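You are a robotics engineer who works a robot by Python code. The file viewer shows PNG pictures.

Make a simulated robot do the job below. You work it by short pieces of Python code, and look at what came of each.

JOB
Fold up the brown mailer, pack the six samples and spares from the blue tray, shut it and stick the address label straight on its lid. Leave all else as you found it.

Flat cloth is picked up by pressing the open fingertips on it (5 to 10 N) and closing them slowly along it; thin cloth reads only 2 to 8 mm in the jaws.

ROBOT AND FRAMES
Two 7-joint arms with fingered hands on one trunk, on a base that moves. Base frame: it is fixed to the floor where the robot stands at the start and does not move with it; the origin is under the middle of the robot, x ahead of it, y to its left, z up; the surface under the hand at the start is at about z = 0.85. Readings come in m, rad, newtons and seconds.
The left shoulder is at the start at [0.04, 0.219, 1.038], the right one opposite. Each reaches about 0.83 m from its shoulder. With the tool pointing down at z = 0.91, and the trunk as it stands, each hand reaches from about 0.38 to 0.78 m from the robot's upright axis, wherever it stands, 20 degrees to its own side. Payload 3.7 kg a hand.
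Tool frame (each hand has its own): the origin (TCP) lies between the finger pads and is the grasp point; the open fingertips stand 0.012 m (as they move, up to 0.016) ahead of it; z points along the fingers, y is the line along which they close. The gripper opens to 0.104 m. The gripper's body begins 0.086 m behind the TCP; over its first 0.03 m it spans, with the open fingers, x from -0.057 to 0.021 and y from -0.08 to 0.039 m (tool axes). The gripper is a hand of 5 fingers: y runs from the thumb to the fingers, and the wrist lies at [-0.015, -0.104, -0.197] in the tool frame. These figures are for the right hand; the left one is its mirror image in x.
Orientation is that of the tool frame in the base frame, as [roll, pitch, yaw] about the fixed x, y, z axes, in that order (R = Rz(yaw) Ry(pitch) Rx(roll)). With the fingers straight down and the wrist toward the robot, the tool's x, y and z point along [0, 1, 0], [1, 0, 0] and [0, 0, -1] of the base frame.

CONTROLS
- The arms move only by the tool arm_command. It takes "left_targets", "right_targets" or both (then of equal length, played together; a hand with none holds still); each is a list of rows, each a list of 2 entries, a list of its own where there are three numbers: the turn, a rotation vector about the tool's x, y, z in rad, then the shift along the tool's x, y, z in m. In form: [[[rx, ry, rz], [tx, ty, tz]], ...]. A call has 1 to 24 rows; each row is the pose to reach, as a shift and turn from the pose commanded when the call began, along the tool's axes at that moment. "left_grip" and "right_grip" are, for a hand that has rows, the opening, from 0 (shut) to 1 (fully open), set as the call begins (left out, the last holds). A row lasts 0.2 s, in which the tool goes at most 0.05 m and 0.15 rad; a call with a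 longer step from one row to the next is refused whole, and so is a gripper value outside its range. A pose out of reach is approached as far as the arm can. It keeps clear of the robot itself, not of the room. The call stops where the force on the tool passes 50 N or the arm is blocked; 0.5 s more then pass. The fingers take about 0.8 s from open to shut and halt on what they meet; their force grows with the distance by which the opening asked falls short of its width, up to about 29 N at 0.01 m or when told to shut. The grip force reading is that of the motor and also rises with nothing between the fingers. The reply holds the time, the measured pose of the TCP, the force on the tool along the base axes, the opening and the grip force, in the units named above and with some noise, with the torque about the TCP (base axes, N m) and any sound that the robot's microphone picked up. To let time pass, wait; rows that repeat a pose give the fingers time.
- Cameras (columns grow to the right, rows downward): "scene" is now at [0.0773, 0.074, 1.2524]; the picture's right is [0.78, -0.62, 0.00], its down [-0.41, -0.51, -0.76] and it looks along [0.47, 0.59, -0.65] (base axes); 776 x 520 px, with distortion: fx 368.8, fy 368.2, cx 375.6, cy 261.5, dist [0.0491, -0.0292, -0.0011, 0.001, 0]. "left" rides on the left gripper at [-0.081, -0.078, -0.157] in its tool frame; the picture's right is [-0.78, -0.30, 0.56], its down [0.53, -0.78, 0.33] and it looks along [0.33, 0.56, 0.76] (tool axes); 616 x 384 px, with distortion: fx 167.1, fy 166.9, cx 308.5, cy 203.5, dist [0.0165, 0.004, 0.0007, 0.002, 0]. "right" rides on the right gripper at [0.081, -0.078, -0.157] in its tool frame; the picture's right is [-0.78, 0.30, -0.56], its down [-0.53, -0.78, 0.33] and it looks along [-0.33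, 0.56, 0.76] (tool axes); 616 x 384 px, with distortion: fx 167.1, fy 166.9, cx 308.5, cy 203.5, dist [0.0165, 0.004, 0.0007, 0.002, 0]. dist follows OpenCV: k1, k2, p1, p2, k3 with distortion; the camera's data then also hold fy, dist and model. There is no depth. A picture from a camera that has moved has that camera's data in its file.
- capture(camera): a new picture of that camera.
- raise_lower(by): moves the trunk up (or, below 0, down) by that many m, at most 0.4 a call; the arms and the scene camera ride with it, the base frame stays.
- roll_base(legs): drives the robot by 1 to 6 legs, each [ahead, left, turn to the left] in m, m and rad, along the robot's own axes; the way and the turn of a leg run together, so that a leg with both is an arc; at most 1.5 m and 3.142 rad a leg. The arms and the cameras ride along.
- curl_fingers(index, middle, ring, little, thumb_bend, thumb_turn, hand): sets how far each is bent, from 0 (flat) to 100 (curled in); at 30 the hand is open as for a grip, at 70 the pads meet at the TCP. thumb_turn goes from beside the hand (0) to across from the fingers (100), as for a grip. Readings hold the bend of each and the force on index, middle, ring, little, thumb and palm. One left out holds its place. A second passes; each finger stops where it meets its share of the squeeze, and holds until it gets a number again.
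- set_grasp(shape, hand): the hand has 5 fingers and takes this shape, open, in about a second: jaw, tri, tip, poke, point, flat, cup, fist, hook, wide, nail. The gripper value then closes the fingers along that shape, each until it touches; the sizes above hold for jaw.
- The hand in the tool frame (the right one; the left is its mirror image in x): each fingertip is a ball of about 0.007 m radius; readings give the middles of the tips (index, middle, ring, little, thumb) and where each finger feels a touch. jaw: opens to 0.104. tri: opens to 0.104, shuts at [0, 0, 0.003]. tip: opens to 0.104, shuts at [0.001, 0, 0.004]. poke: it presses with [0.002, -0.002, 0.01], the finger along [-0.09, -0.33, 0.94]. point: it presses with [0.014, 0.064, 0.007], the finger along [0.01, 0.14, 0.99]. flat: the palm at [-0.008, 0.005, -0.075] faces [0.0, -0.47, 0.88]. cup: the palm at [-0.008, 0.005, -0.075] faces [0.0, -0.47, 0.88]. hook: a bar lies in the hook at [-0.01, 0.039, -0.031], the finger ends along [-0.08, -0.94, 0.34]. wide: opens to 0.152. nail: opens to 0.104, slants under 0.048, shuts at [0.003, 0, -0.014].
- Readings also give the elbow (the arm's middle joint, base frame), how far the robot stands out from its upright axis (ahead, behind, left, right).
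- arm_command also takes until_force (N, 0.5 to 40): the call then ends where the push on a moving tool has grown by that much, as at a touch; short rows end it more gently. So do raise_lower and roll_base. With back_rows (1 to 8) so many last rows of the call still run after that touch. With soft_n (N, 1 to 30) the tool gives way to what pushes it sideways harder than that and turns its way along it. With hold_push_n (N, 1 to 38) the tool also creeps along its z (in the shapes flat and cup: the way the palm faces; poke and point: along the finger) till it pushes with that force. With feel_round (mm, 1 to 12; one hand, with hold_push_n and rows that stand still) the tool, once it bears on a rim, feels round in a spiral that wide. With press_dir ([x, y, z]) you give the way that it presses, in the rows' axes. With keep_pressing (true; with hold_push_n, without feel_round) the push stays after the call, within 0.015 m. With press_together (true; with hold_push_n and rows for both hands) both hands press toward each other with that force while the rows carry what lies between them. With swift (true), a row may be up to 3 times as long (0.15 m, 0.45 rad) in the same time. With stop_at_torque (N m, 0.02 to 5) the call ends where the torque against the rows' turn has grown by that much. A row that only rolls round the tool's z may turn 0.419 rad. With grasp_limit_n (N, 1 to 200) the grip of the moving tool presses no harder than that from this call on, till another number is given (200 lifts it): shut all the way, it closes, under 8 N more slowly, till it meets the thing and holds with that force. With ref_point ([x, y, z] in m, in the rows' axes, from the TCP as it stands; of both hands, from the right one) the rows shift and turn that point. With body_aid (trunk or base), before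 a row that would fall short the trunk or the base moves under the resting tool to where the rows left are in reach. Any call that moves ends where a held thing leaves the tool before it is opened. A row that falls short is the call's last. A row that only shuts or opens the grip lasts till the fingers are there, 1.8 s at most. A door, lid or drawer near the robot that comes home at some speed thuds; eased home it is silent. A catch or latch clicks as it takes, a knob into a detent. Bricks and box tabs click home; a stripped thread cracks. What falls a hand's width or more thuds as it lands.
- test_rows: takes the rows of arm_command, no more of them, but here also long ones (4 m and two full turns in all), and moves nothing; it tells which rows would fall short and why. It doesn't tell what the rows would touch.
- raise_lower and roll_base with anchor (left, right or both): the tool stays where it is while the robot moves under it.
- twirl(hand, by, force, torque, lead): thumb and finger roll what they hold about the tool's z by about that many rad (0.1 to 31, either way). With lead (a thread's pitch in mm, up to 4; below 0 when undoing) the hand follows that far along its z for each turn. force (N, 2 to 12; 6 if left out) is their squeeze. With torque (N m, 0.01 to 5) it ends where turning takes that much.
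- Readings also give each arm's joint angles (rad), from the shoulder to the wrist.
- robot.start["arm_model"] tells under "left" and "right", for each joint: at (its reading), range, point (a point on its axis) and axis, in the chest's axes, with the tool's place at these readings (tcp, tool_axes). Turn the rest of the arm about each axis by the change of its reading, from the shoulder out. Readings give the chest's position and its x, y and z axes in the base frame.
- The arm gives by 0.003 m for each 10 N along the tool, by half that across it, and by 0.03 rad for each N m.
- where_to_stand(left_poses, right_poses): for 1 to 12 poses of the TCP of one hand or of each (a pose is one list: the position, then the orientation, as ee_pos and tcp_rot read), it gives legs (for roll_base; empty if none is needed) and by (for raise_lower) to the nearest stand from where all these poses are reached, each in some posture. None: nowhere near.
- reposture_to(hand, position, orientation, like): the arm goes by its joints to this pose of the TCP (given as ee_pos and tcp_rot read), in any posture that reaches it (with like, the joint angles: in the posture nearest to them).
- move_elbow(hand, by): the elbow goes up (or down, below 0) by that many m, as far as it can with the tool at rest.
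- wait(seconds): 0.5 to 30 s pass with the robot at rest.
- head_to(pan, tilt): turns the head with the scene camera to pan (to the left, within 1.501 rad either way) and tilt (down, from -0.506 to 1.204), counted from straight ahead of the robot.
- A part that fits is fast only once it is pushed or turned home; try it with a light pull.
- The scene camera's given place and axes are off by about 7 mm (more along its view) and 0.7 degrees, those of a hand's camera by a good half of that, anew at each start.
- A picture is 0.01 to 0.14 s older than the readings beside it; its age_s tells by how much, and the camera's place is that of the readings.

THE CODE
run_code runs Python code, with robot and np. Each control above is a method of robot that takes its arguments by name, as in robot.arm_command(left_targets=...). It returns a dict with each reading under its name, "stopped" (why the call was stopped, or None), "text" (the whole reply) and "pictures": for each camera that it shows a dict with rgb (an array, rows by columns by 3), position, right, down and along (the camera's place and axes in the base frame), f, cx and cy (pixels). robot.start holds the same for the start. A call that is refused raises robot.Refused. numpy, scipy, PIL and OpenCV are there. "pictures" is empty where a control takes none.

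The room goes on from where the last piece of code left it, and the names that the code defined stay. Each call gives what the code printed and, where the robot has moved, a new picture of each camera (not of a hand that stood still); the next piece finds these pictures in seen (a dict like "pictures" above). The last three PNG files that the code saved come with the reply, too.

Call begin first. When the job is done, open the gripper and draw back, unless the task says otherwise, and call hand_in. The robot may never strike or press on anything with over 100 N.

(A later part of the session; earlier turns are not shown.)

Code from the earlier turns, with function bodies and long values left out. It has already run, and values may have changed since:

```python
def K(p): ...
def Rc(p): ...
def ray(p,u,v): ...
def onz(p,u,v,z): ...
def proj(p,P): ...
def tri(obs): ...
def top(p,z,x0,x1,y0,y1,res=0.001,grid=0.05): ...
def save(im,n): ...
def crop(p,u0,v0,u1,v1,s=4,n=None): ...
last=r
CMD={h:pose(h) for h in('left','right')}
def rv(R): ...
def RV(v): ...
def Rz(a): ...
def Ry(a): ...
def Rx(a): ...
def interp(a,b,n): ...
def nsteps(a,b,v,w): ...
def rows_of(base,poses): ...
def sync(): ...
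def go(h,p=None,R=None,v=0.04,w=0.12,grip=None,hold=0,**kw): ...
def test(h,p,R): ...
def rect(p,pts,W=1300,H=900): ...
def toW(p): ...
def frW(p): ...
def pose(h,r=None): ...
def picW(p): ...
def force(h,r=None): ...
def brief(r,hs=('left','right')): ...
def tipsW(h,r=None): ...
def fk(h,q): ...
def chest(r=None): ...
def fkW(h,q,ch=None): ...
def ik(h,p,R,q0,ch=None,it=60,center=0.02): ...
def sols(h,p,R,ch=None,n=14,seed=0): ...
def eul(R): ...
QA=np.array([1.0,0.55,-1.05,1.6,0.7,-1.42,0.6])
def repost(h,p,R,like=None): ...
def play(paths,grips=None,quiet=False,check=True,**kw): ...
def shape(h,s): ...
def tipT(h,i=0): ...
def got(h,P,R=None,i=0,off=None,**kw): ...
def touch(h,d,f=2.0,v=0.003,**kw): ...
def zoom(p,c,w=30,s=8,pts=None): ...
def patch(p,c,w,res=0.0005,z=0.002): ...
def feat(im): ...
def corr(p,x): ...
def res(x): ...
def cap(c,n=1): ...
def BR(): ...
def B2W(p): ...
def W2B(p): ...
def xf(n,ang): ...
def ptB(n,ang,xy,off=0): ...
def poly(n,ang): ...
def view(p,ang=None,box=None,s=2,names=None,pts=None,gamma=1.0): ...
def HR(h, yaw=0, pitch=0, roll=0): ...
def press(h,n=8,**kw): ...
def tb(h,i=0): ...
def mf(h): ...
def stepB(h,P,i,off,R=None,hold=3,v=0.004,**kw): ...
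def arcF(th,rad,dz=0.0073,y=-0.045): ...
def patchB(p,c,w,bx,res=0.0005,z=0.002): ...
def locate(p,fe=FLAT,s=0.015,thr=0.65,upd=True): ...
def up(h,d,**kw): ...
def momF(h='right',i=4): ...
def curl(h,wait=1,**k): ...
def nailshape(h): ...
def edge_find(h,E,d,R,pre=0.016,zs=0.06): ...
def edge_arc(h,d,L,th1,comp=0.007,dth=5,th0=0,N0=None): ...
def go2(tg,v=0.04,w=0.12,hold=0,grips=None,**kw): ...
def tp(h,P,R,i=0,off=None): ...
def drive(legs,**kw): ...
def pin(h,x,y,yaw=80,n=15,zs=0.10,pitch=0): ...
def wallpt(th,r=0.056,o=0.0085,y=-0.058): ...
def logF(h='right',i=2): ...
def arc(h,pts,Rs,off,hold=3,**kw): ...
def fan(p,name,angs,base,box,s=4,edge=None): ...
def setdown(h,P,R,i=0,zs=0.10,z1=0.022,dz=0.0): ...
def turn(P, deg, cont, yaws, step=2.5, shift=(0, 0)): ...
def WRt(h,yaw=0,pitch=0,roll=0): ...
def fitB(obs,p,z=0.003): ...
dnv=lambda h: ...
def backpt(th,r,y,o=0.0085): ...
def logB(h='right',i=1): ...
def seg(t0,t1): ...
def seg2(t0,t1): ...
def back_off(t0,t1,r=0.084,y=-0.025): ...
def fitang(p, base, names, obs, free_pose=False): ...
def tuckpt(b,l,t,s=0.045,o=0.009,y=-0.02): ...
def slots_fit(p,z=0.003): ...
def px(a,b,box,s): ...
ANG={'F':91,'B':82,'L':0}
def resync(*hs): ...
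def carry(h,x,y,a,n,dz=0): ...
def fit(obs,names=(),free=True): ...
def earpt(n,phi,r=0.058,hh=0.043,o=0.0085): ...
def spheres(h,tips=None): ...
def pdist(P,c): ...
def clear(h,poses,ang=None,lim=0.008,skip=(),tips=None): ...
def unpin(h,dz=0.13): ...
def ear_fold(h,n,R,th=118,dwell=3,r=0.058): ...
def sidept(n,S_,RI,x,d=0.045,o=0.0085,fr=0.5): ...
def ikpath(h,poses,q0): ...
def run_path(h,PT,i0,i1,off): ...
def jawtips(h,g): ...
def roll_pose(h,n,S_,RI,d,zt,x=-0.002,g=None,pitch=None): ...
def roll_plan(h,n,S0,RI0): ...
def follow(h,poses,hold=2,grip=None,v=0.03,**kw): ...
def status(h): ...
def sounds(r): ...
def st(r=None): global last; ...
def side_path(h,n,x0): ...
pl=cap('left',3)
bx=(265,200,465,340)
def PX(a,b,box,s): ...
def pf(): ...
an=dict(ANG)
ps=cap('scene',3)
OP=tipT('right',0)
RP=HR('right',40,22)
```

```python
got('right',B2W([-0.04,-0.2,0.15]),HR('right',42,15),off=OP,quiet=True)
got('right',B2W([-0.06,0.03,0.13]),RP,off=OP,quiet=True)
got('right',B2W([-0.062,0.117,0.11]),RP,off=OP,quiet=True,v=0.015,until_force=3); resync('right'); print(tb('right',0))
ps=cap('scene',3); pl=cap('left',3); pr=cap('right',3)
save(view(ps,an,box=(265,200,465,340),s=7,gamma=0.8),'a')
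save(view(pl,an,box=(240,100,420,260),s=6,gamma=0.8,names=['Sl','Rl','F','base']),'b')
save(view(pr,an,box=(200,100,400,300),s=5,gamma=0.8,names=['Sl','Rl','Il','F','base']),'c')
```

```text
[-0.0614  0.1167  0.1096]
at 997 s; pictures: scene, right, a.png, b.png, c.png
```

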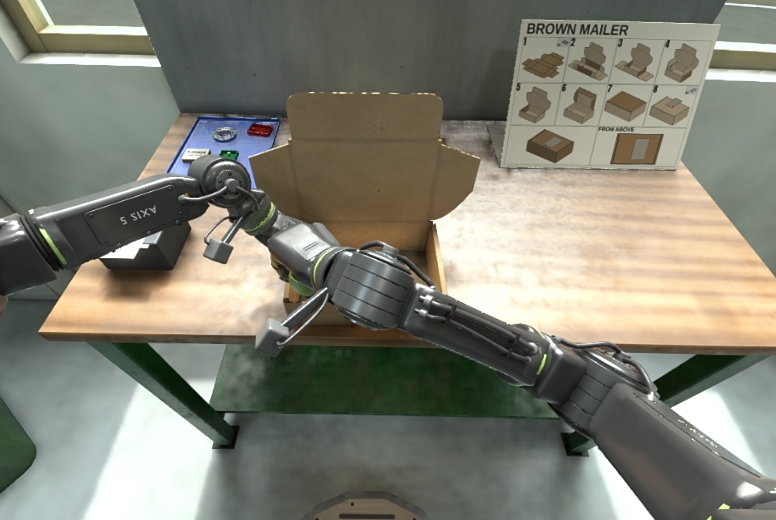

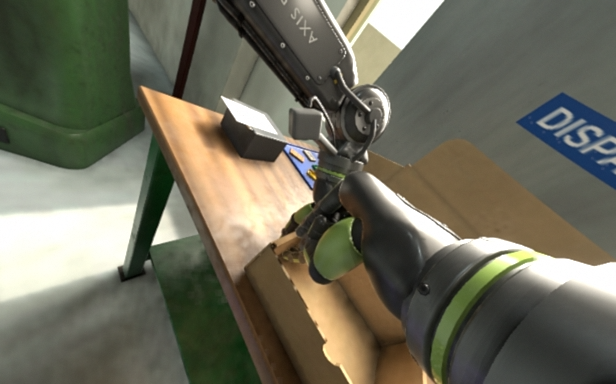

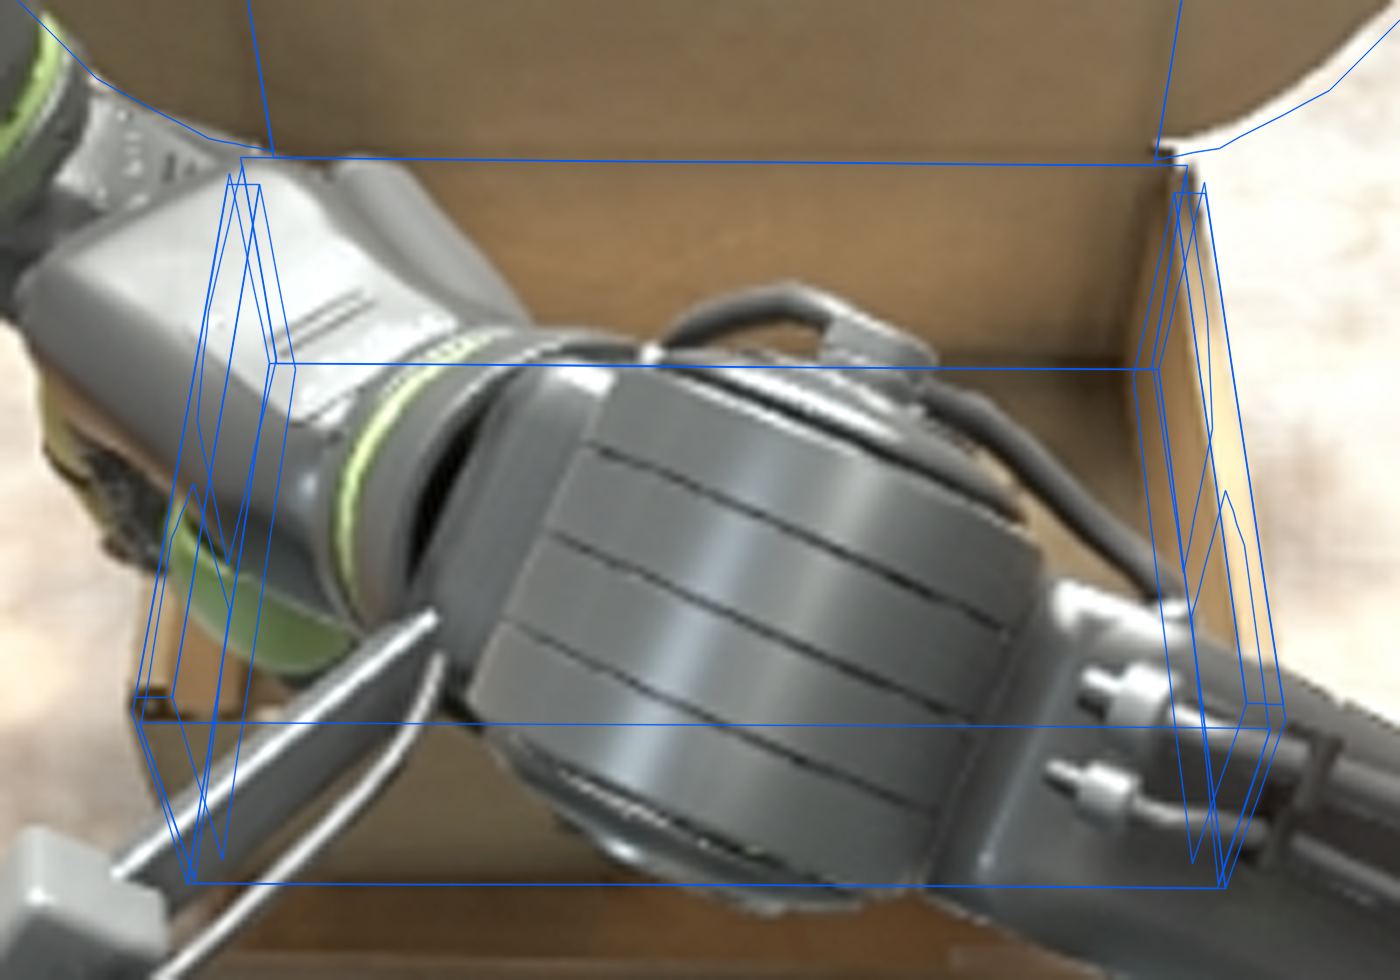

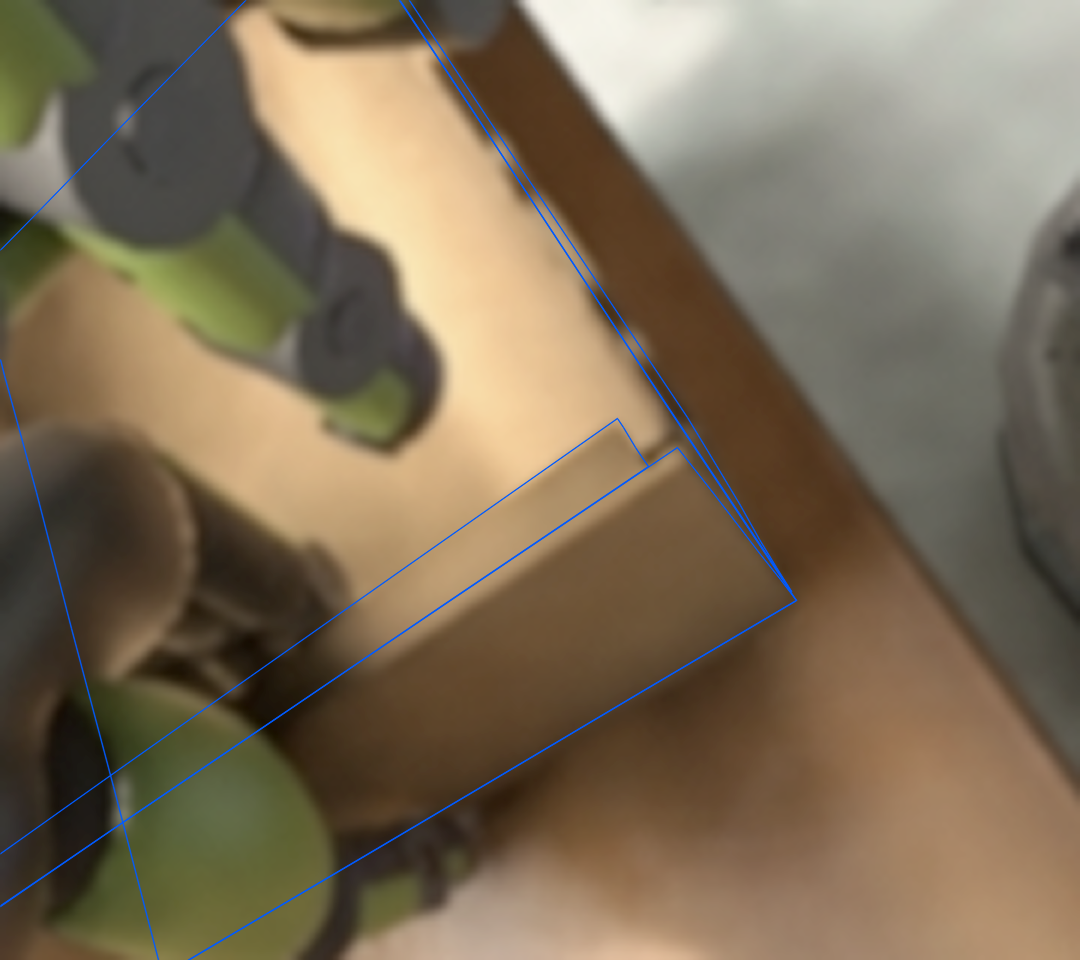

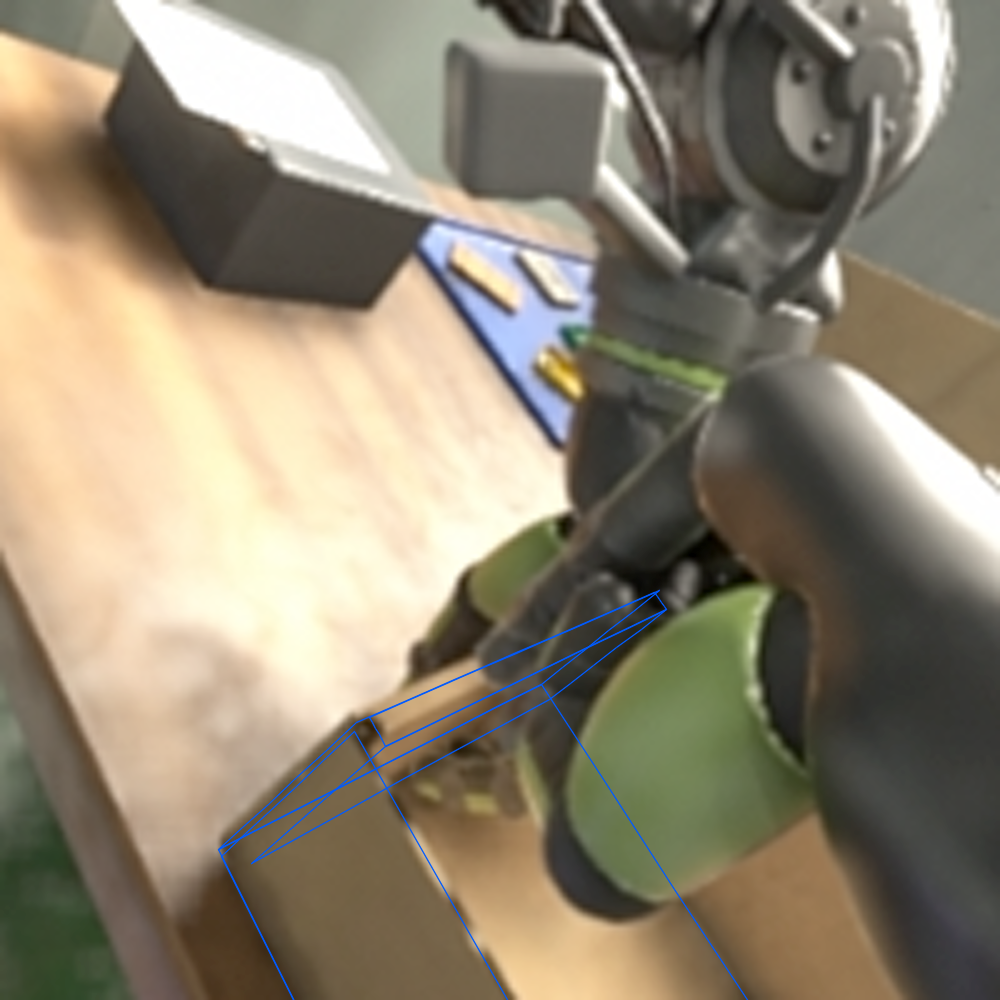

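```python
got('right',B2W([-0.058,0.1178,0.095]),RP,off=OP,quiet=True,v=0.01,until_force=3)
got('right',B2W([-0.058,0.1178,0.078]),RP,off=OP,quiet=True,v=0.002,until_force=2.5)
def pf(): print(tb('right',0),mf('right').round(1),last['right_finger forces'],'L',mf('left').round(1),last['left_finger forces'],tb('left',1))
pf()
for k in range(4):
    go('right',CMD['right'][0]+[0,0,-0.002],hold=3,quiet=True); pf()
    if 'heard' in last: break
pl=cap('left',3); save(view(pl,an,box=(240,100,420,260),s=6,gamma=0.8,names=['Sl','Rl','F','base']),'b')
```

```text
!! 1000.5 {'stopped in row 8 (right hand)': "the force on the tool changed by as much as was asked; the commanded pose now lies on the row's line, as far along as the tool got"}
[-0.0562  0.1166  0.0867] [-0.3  0.5  0.8] [1.3, 0.0, 0.1, 0.0, 0.0, 0.1] L [0.4 0.  0.3] [0.3, 0.7, 0.0, 0.0, 0.8, 0.0] [0.0103 0.1139 0.0118]
[-0.06    0.1161  0.0849] [0.6 0.5 3.4] [4.3, 0.1, 0.0, 0.1, 0.0, 0.1] L [ 0.2 -0.3  0. ] [0.3, 0.7, 0.0, 0.2, 0.8, 0.1] [0.0103 0.1139 0.0119]
[-0.0606  0.1169  0.0859] [-0.6 -0.4  5.2] [5.4, 0.0, 0.1, 0.1, 0.1, 0.0] L [-0.  -0.1 -0.2] [0.3, 0.6, 0.0, 0.1, 1.0, 0.0] [0.0102 0.1138 0.0119]
[-0.0605  0.117   0.0857] [-1.2 -0.8  8.2] [8.3, 0.0, 0.0, 0.0, 0.0, 0.1] L [0.2 0.2 0.3] [0.3, 0.4, 0.1, 0.1, 1.1, 0.1] [0.01   0.1138 0.0119]
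[-0.0592  0.1165  0.0851] [-1.1 -1.  10.6] [9.7, 0.0, 0.0, 0.0, 0.0, 0.0] L [0.3 0.1 0.2] [0.2, 0.5, 0.0, 0.1, 1.1, 0.0] [0.0101 0.1138 0.0118]
at 1005 s; pictures: scene, right, b.png
```

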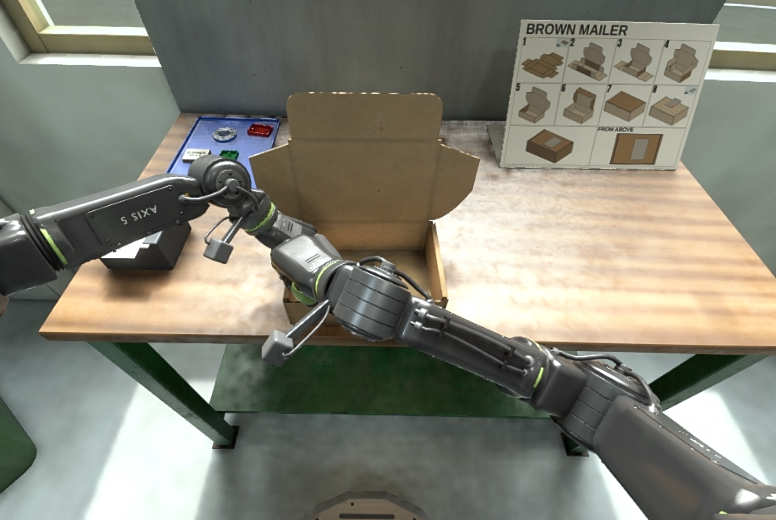

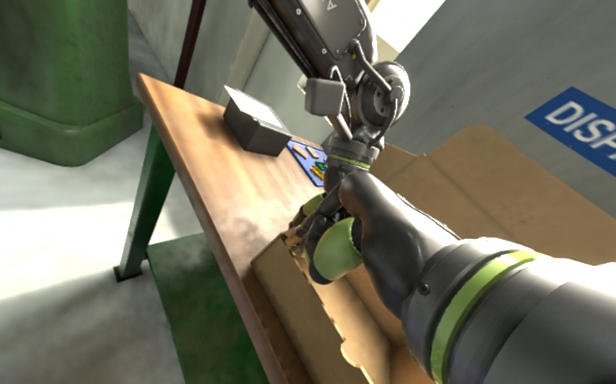

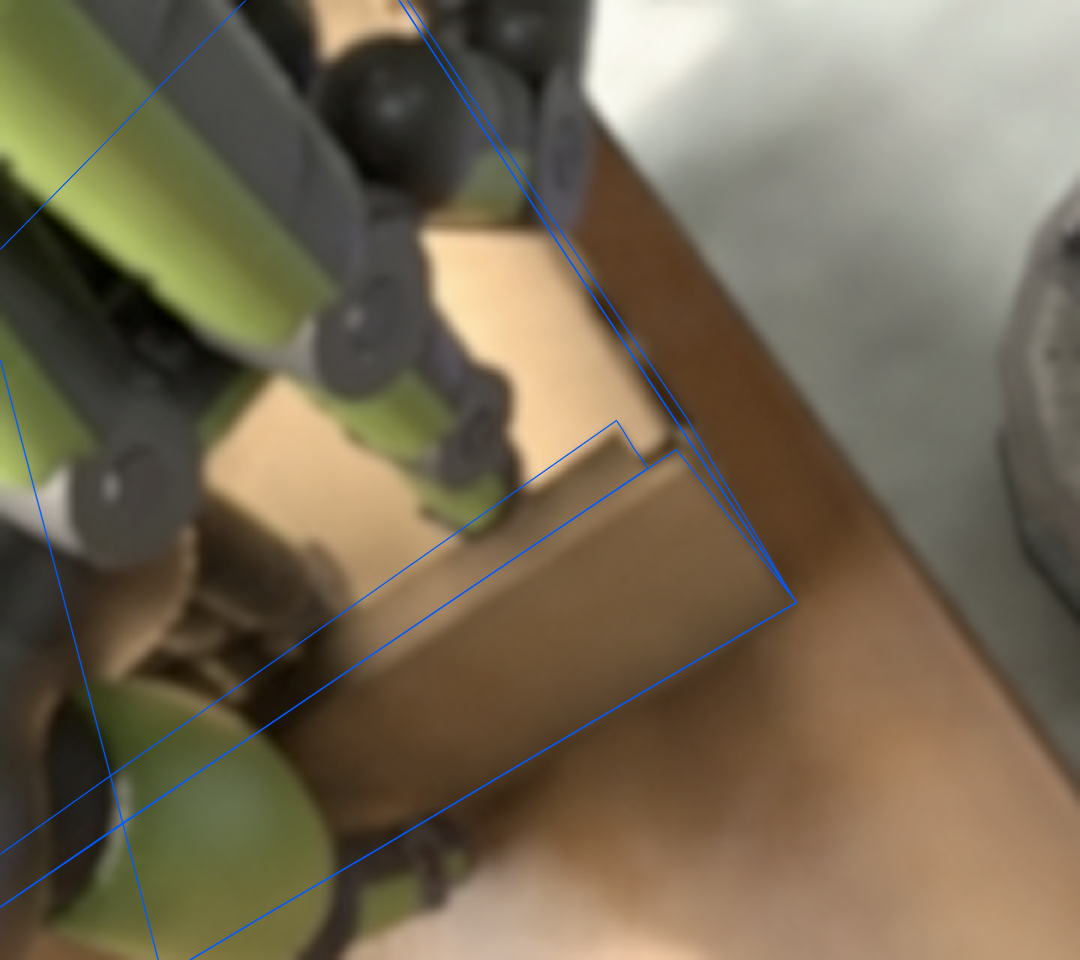

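```python
go('right',CMD['right'][0]+[0,0,-0.003],hold=3,quiet=True); pf()
go('left',CMD['left'][0]+[0,0,0.001],hold=1,quiet=True)
for g in (0.12,0.16,0.2,0.26):
    go('left',grip=g,hold=3,quiet=True); pf()
pr=cap('right',3); save(view(pr,an,box=(240,200,340,300),s=10,gamma=0.7,names=['Il','base']),'a')
```

```text
!! 1005.8 {'heard': 'click, click'}
[-0.0593  0.1165  0.0847] [-1.5 -1.7 14.4] [14.5, 0.1, 0.0, 0.1, 0.0, 0.1] L [0.3 0.9 0. ] [0.1, 0.2, 0.1, 0.0, 1.2, 0.0] [0.0098 0.1136 0.012 ]
[-0.0578  0.1171  0.0845] [-2.2 -2.1 14.6] [14.1, 0.1, 0.1, 0.0, 0.1, 0.1] L [ 0.   0.1 -0.4] [0.1, 0.0, 0.0, 0.1, 0.0, 0.1] [0.0111 0.109  0.0128]
[-0.0571  0.1165  0.0836] [-1.7 -1.5 14. ] [13.5, 0.0, 0.0, 0.0, 0.0, 0.0] L [-0.1 -0.  -0.1] [0.0, 0.0, 0.1, 0.0, 0.0, 0.1] [0.0114 0.1085 0.0125]
[-0.0577  0.1189  0.0839] [-3.  -1.7 13.5] [14.2, 0.0, 0.0, 0.0, 0.0, 0.0] L [ 0.2 -0.1 -0.1] [0.0, 0.0, 0.0, 0.0, 0.1, 0.1] [0.0107 0.1069 0.0118]
[-0.0576  0.1189  0.0837] [-4.5 -2.5 13.4] [13.8, 0.1, 0.1, 0.0, 0.0, 0.0] L [-0.   0.1  0.1] [0.0, 0.1, 0.1, 0.0, 0.0, 0.1] [0.01   0.104  0.0117]
at 1012 s; pictures: scene, left, a.png
```

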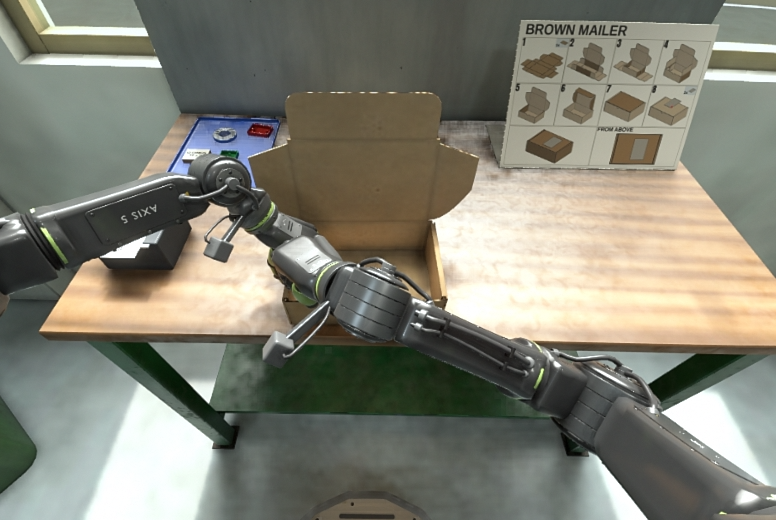

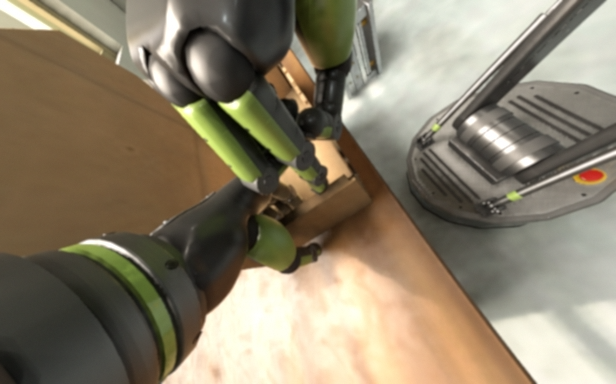

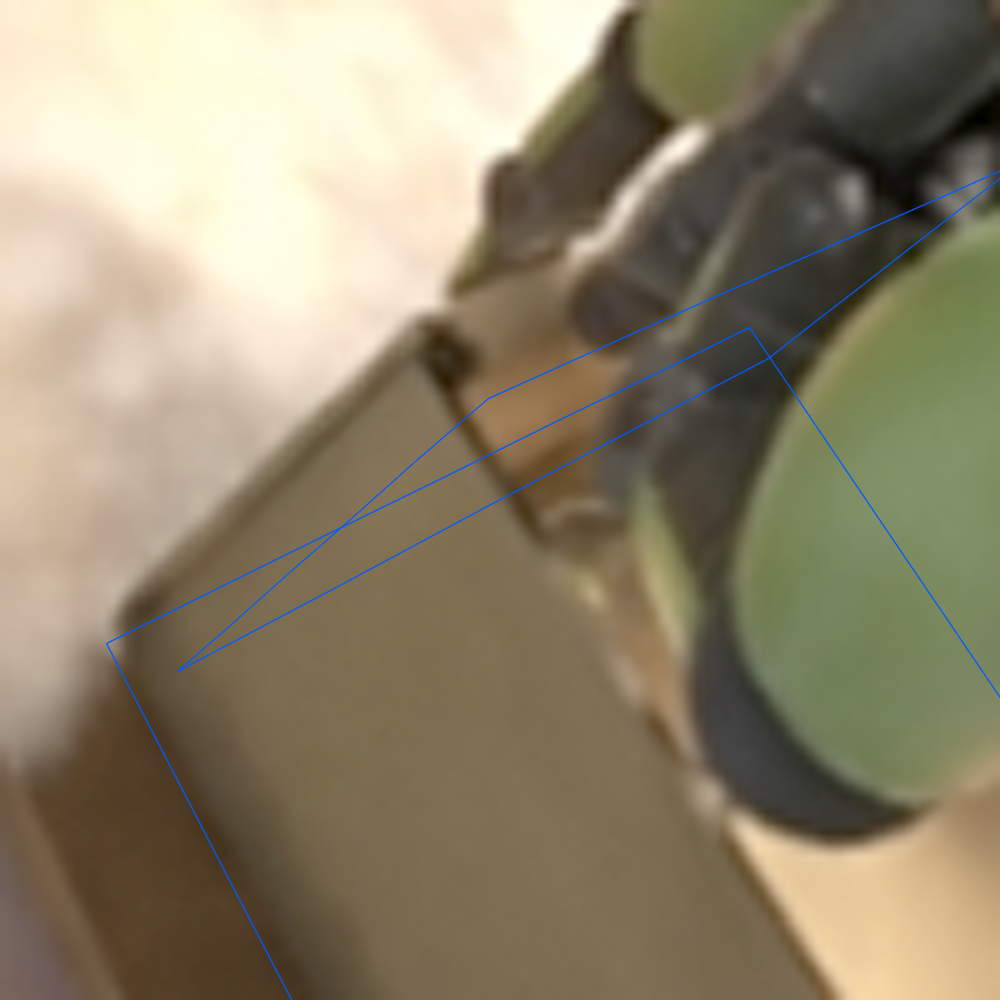

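```python
go('right',CMD['right'][0]+BR()@[-0.002,-0.0015,-0.004],hold=3,quiet=True); pf()
st(robot.wait(seconds=5)); pf()
p_deep=CMD['right'][0].copy()
go('right',p_deep+[0,0,0.019],v=0.003,hold=4,quiet=True,check=False); pf()
st(robot.wait(seconds=2))
resync('right')
got('right',B2W([-0.058,0.1185,0.078]),RP,off=OP,quiet=True,v=0.002,until_force=2); pf()
for k in range(4):
    go('right',CMD['right'][0]+[0,0,-0.003],hold=3,quiet=True); pf()
```

```text
[-0.0564  0.1195  0.0819] [-4.2 -2.4 18.4] [19.1, 0.1, 0.0, 0.0, 0.0, 0.1] L [ 0.2 -0.2 -0.3] [0.1, 0.1, 0.1, 0.1, 0.0, 0.0] [0.0097 0.104  0.0119]
[-0.0561  0.1177  0.0827] [-2.3 -0.8 18.7] [19.5, 0.0, 0.1, 0.1, 0.0, 0.1] L [ 0.1 -0.1 -0.1] [0.0, 0.1, 0.1, 0.1, 0.1, 0.0] [0.01   0.1043 0.0117]
[-0.0584  0.1158  0.0891] [ 0.  -0.1  0.2] [0.0, 0.0, 0.0, 0.1, 0.0, 0.0] L [-0.   0.1 -0.4] [0.0, 0.1, 0.0, 0.0, 0.0, 0.1] [0.0113 0.1052 0.0124]
  !! 1025.1 {'stopped in row 5 (right hand)': "the force on the tool changed by as much as was asked; the commanded pose now lies on the row's line, as far along as the tool got"}
[-0.0571  0.1162  0.0844] [ 0.6 -0.2  1.3] [0.9, 0.0, 0.1, 0.0, 0.0, 0.1] L [-0.1 -0.7  0.6] [0.0, 0.1, 0.0, 0.0, 0.1, 0.0] [0.0112 0.1051 0.0124]
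[-0.0592  0.1169  0.0837] [ 0.2 -1.   5.1] [4.8, 0.0, 0.0, 0.1, 0.1, 0.0] L [0.3 0.3 0.2] [0.1, 0.0, 0.0, 0.0, 0.0, 0.0] [0.0112 0.105  0.0124]
[-0.0579  0.1162  0.0826] [ 0.9 -0.5  8.8] [8.5, 0.0, 0.0, 0.1, 0.0, 0.0] L [ 0.1 -0.2  0.3] [0.1, 0.0, 0.0, 0.0, 0.0, 0.0] [0.0111 0.105  0.0125]
[-0.0589  0.1169  0.0833] [-0.3 -1.8 13.4] [13.8, 0.0, 0.0, 0.0, 0.0, 0.0] L [ 0.1 -0.1  0.2] [0.0, 0.0, 0.0, 0.1, 0.0, 0.0] [0.0098 0.105  0.0106]
[-0.0587  0.1172  0.0834] [-0.6 -1.8 17. ] [17.0, 0.0, 0.0, 0.0, 0.0, 0.1] L [0.3 0.1 0. ] [0.0, 0.0, 0.1, 0.1, 0.0, 0.0] [0.0097 0.1051 0.0107]
at 1030 s; pictures: scene
```

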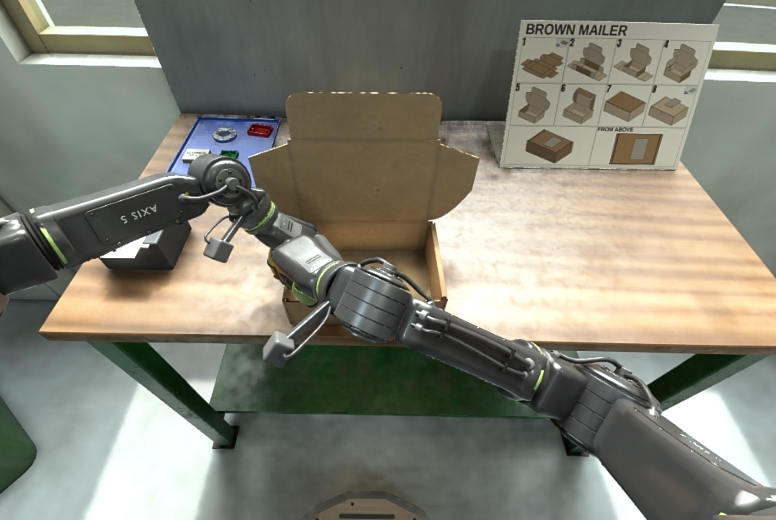

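```python
go('right',CMD['right'][0]+[0,0,0.02],v=0.004,hold=1,quiet=True,check=False); resync('right')
got('right',B2W([-0.06,0.03,0.13]),RP,off=OP,quiet=True)
got('right',B2W([-0.02,-0.2,0.15]),HR('right',42,15),off=OP,quiet=True)
go('left',CMD['left'][0]+[0,0,0.006],grip=0.4,hold=3,quiet=True); up('left',0.12)
go('left',B2W([-0.05,0.23,0.18]),HR('left',70,5),quiet=True)
ps=cap('scene',3); save(view(ps,None,box=bx,s=7,gamma=0.8),'a')
```

```text
at 1040 s; pictures: scene, right, left, a.png
```

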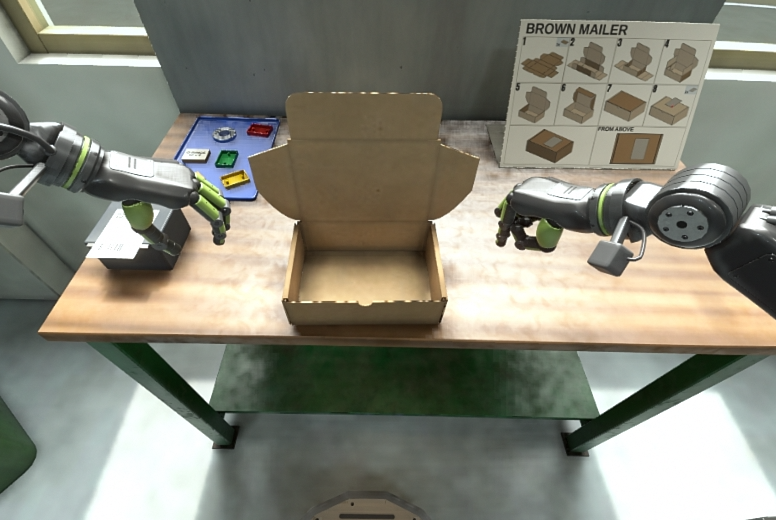

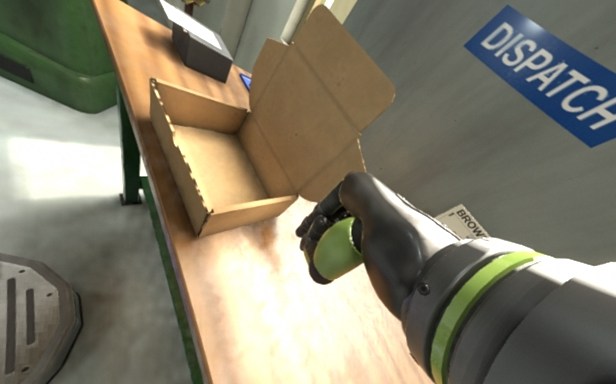

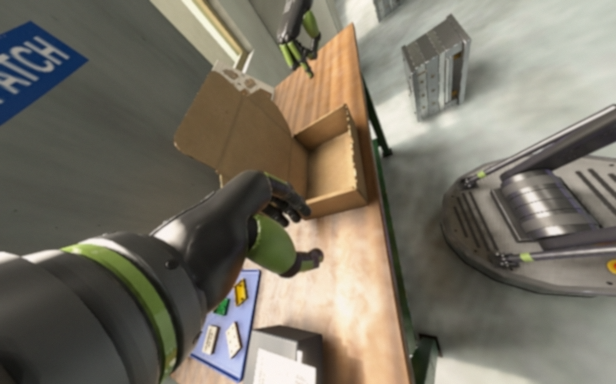

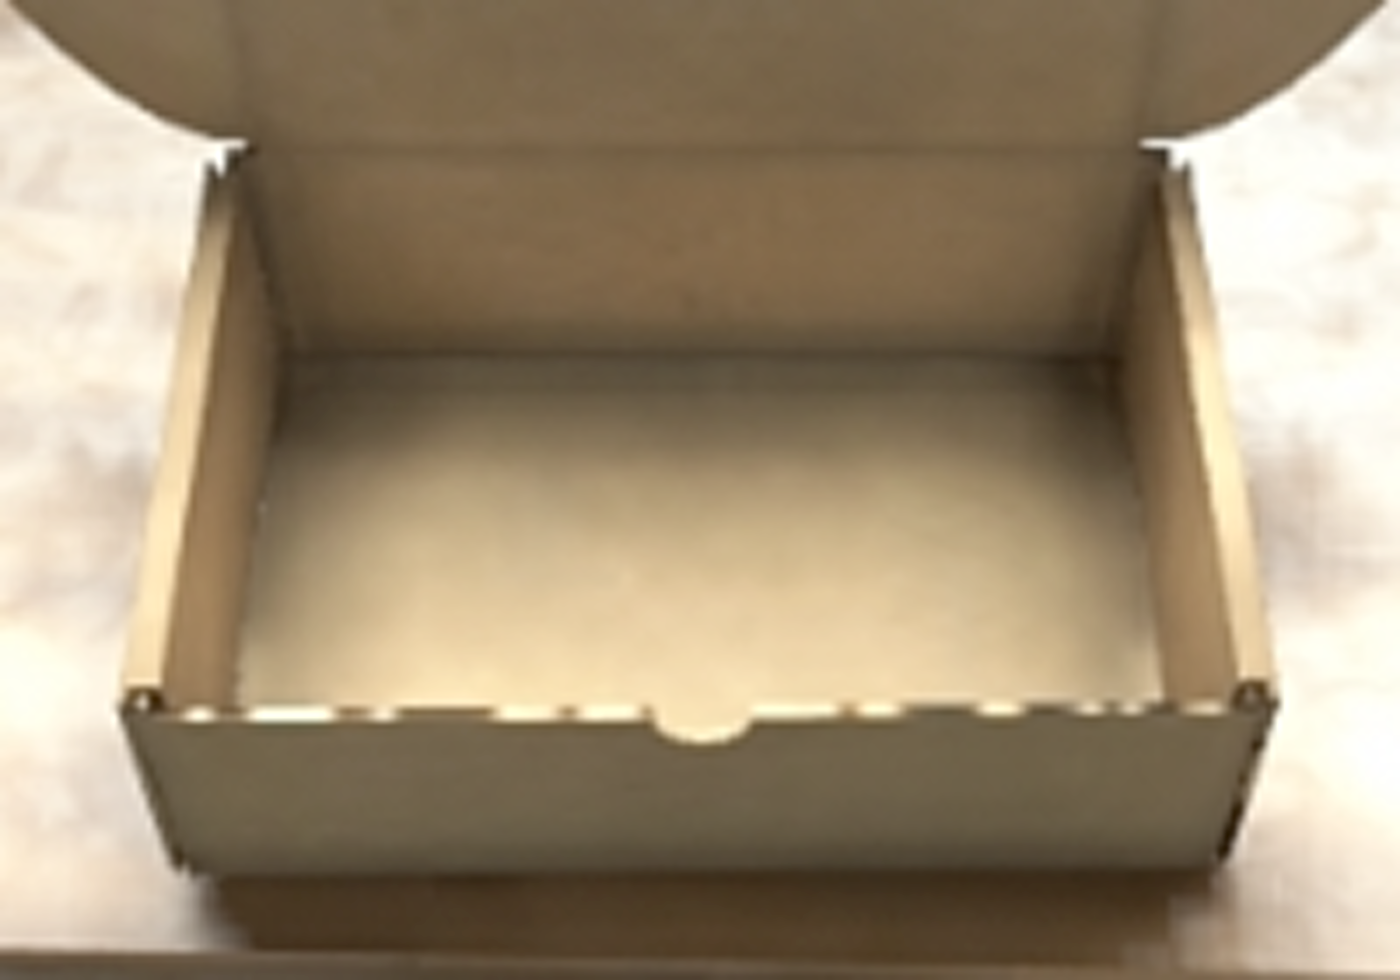

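```python
ANG.update(Il=90,Rl=90)
obs=[(ps,'F',(-0.082,0.1225),PX(186,872,bx,7)),(ps,'F',(-0.082,-0.1225),PX(1218,864,bx,7)),(ps,'F',(-0.158,0.1225),PX(130,716,bx,7)),(ps,'F',(-0.158,-0.1225),PX(1262,708,bx,7)),
 (ps,'B',(0.157,0.1225),PX(226,149,bx,7)),(ps,'B',(0.157,-0.1225),PX(1170,150,bx,7)),
 (ps,'Sl',(-0.082,0.1995),PX(124,708,bx,7)),(ps,'Sr',(-0.082,-0.1995),PX(1276,702,bx,7))]
fit(obs,['F','B','Sl','Sr'])
RQ=HR('right',50,22)
got('right',B2W([-0.01,-0.118,0.12]),RQ,off=OP,quiet=True); resync('right')
got('right',B2W([-0.01,-0.119,0.095]),RQ,off=OP,quiet=True,v=0.01); resync('right')
got('right',B2W([-0.01,-0.119,0.078]),RQ,off=OP,quiet=True,v=0.002,until_force=2); pf()
for k in range(4):
    go('right',CMD['right'][0]+[0,0,-0.003],hold=3,quiet=True); pf()
st(robot.wait(seconds=4)); pf()
```

```text
pose -0.1091 -0.0313 1.38 {'F': 87.5, 'B': 84.7, 'Sl': 89.5, 'Sr': 88.5} [ 0.8  0.6 -1.4  0.6  0.5 -0.  -0.2  0.1  0.2  0.2 -0.  -0.1 -0.  -0.3  0.  -0.5]
  !! 1046.0 {'stopped in row 9 (right hand)': "the force on the tool changed by as much as was asked; the commanded pose now lies on the row's line, as far along as the tool got"}
[-0.0076 -0.1206  0.0863] [-0.4  0.6  0.6] [1.4, 0.1, 0.0, 0.1, 0.0, 0.0] L [-0.1  0.5 -0.3] [0.0, 0.0, 0.1, 0.0, 0.0, 0.0] [-0.0304  0.2056  0.1727]
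[-0.0089 -0.1203  0.0851] [-0.2 -0.   4.3] [4.2, 0.0, 0.1, 0.1, 0.0, 0.1] L [ 0.2  0.1 -0.1] [0.0, 0.1, 0.0, 0.1, 0.0, 0.0] [-0.0306  0.2059  0.1727]
[-0.0087 -0.12    0.0848] [-0.8 -0.   7.8] [7.9, 0.0, 0.0, 0.0, 0.1, 0.0] L [ 0.5 -0.1  0. ] [0.1, 0.0, 0.1, 0.1, 0.1, 0.1] [-0.0307  0.2058  0.1728]
[-0.007  -0.1167  0.0818] [-0.3  0.7 10.4] [8.5, 0.0, 0.0, 0.1, 0.0, 0.1] L [-0.  -0.2 -0.2] [0.0, 0.0, 0.1, 0.0, 0.1, 0.0] [-0.0307  0.2061  0.1727]
[-0.0103 -0.1189  0.0742] [0.2 0.5 0.5] [0.1, 0.0, 0.0, 0.1, 0.0, 0.0] L [-0.3 -0.2 -0.1] [0.0, 0.0, 0.0, 0.0, 0.0, 0.1] [-0.0307  0.2059  0.173 ]
[-0.01   -0.1189  0.0742] [0.  0.1 0. ] [0.0, 0.1, 0.0, 0.0, 0.0, 0.0] L [-0.1  0.   0.1] [0.1, 0.0, 0.1, 0.1, 0.1, 0.0] [-0.0305  0.2057  0.1727]
at 1054 s; pictures: scene, right
```

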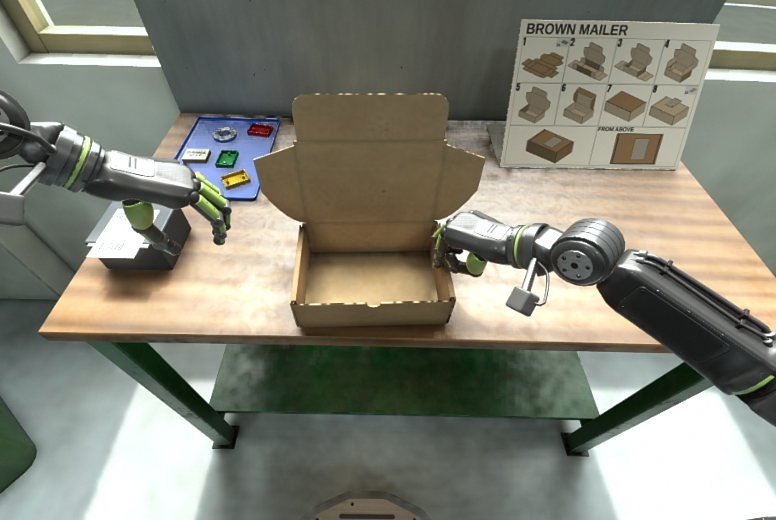

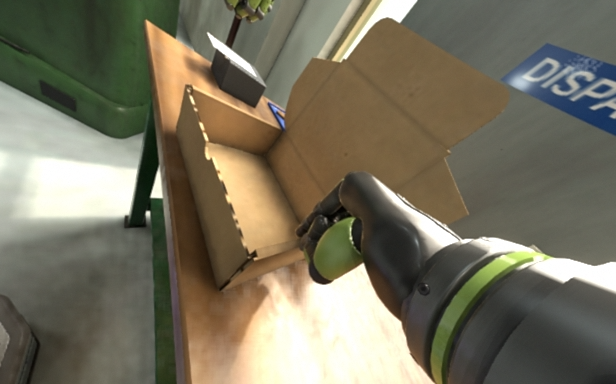

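```python
go('right',CMD['right'][0]+[0,0.005,0.05],quiet=True)
got('right',B2W([-0.0,-0.24,0.15]),HR('right',42,15),off=OP,quiet=True)
ps=cap('scene',3); save(view(ps,None,box=bx,s=7,gamma=0.8),'a')
```

```text
at 1056 s; pictures: scene, right, a.png
```

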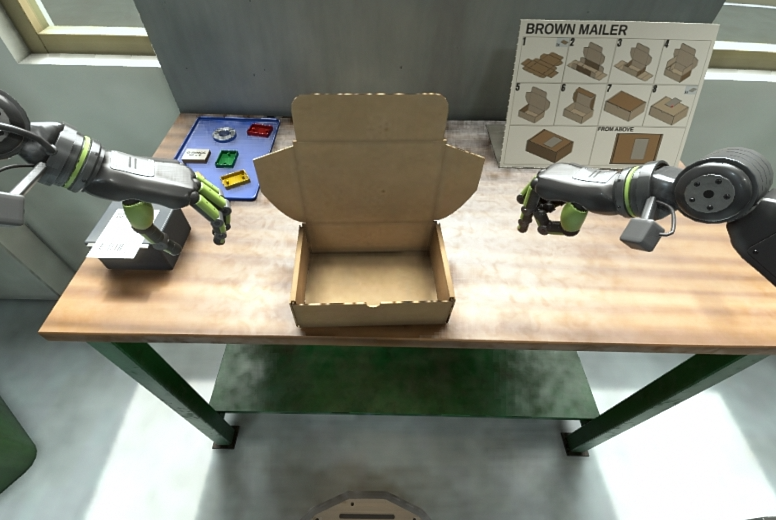

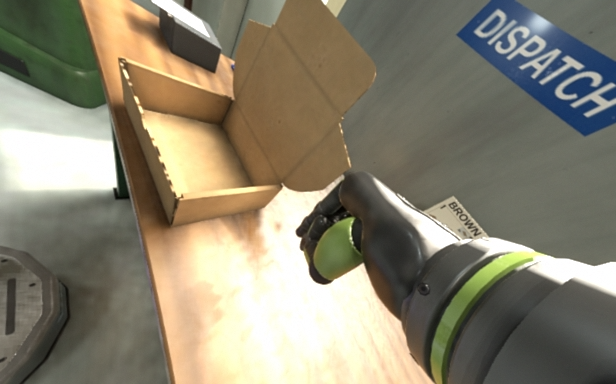

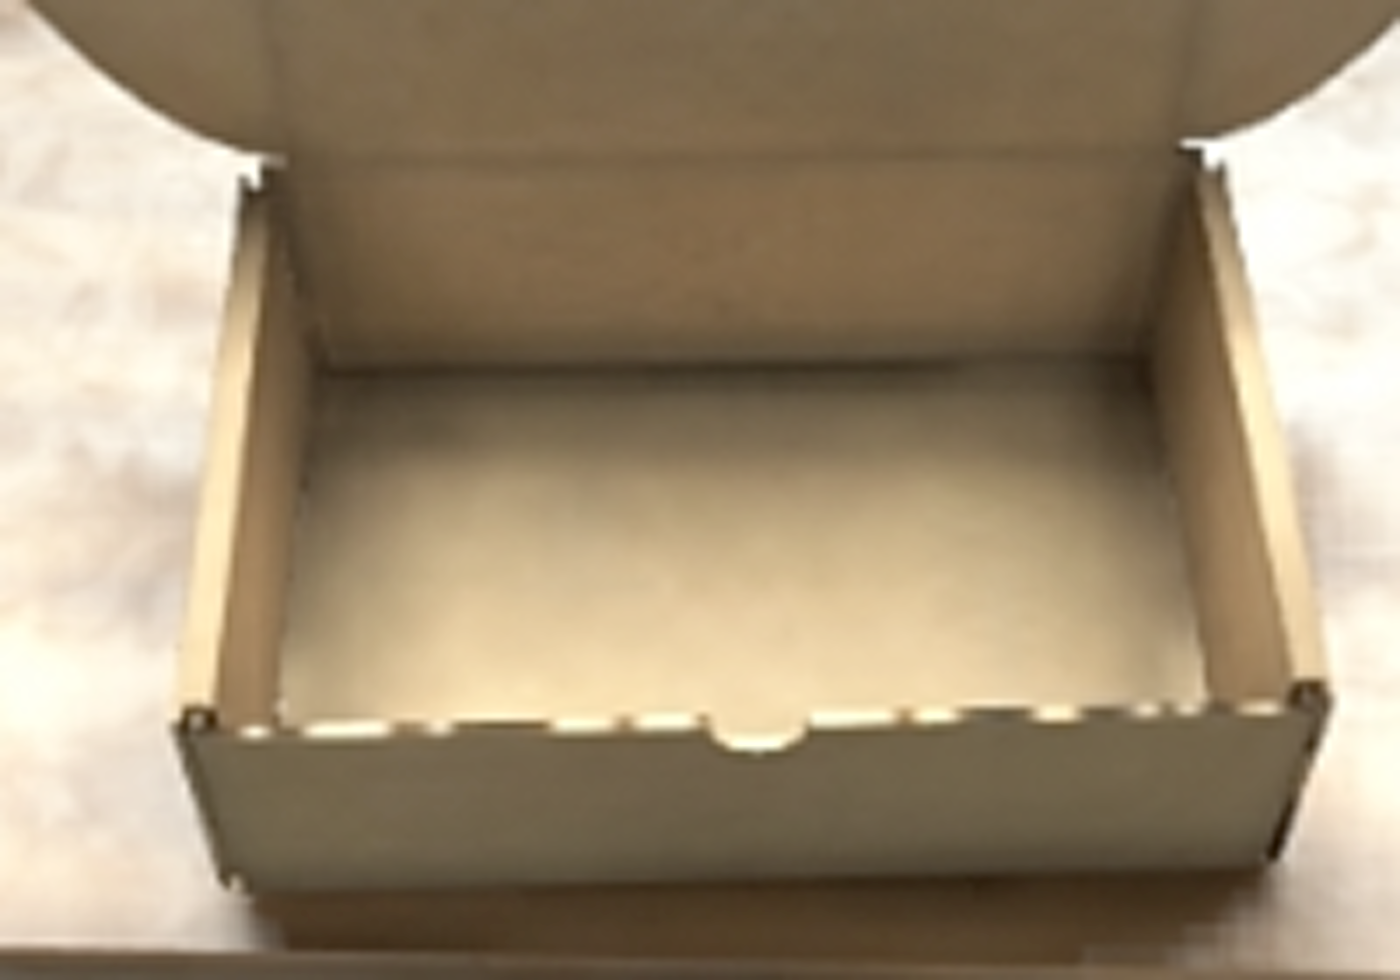

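```python
def fitbox(ps,bx,s,q):
    ks=[('F',(-0.082,0.1225)),('F',(-0.082,-0.1225)),('F',(-0.158,0.1225)),('F',(-0.158,-0.1225)),('B',(0.157,0.1225)),('B',(0.157,-0.1225))]
    fit([(ps,k[0],k[1],PX(*u,bx,s)) for k,u in zip(ks,q) if u],['F','B'])
fitbox(ps,bx,7,[(238,892),(1268,862),(186,735),(1318,706),(263,168),(1204,150)])
RQ=HR('right',28,20)
got('right',B2W([0.0,-0.121,0.12]),RQ,off=OP,quiet=True); resync('right')
got('right',B2W([0.0,-0.122,0.095]),RQ,off=OP,quiet=True,v=0.01); resync('right')
got('right',B2W([0.0,-0.122,0.078]),RQ,off=OP,quiet=True,v=0.002,until_force=2); pf()
for k in range(4):
    go('right',CMD['right'][0]+[0,0,-0.003],hold=3,quiet=True); pf()
    if tb('right',0)[1]>-0.117: break
st(robot.wait(seconds=4)); pf()
go('right',CMD['right'][0]+[0,0,0.02],v=0.004,hold=1,quiet=True,check=False); resync('right'); up('right',0.04)
```

```text
pose -0.1108 -0.0422 2.64 {'F': 87.1, 'B': 86.0} [ 0.7 -0.  -1.2  0.3  0.7 -0.   0.1  0.1 -0.4 -0.2  0.   0.1]
  !! 1062.1 {'stopped in row 8 (right hand)': "the force on the tool changed by as much as was asked; the commanded pose now lies on the row's line, as far along as the tool got"}
[ 0.0016 -0.1252  0.086 ] [ 0.3 -0.3 -0.1] [0.2, 0.0, 0.0, 0.1, 0.0, 0.0] L [ 0.1 -0.4 -0.6] [0.0, 0.0, 0.0, 0.1, 0.1, 0.0] [-0.023   0.2184  0.1738]
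[ 0.0016 -0.125   0.0858] [-0.5 -0.7  4.8] [4.5, 0.0, 0.0, 0.1, 0.1, 0.0] L [0.2 0.1 0.2] [0.0, 0.0, 0.0, 0.1, 0.0, 0.0] [-0.0233  0.2183  0.1739]
[ 0.0012 -0.1251  0.0825] [ 0.2 -1.2  8.6] [8.6, 0.0, 0.0, 0.0, 0.0, 0.0] L [ 0.1  0.1 -0.3] [0.0, 0.1, 0.0, 0.1, 0.0, 0.1] [-0.0231  0.2182  0.1739]
[ 0.0013 -0.125   0.0824] [ 0.5 -0.5 11.8] [12.0, 0.0, 0.0, 0.0, 0.0, 0.0] L [-0.1 -0.2 -0.3] [0.0, 0.0, 0.0, 0.1, 0.0, 0.0] [-0.0235  0.2185  0.174 ]
[ 0.0007 -0.125   0.0821] [-1.7 -1.4 14.7] [14.6, 0.0, 0.0, 0.0, 0.1, 0.0] L [-0.2  0.2 -0. ] [0.1, 0.0, 0.1, 0.1, 0.0, 0.0] [-0.024   0.2183  0.1731]
[ 0.0051 -0.1234  0.0855] [-4.3 -1.7 14.5] [14.1, 0.0, 0.1, 0.0, 0.1, 0.0] L [ 0.1 -0.1  0.1] [0.0, 0.0, 0.1, 0.0, 0.0, 0.1] [-0.0241  0.2183  0.1732]
at 1073 s; pictures: scene, right
```

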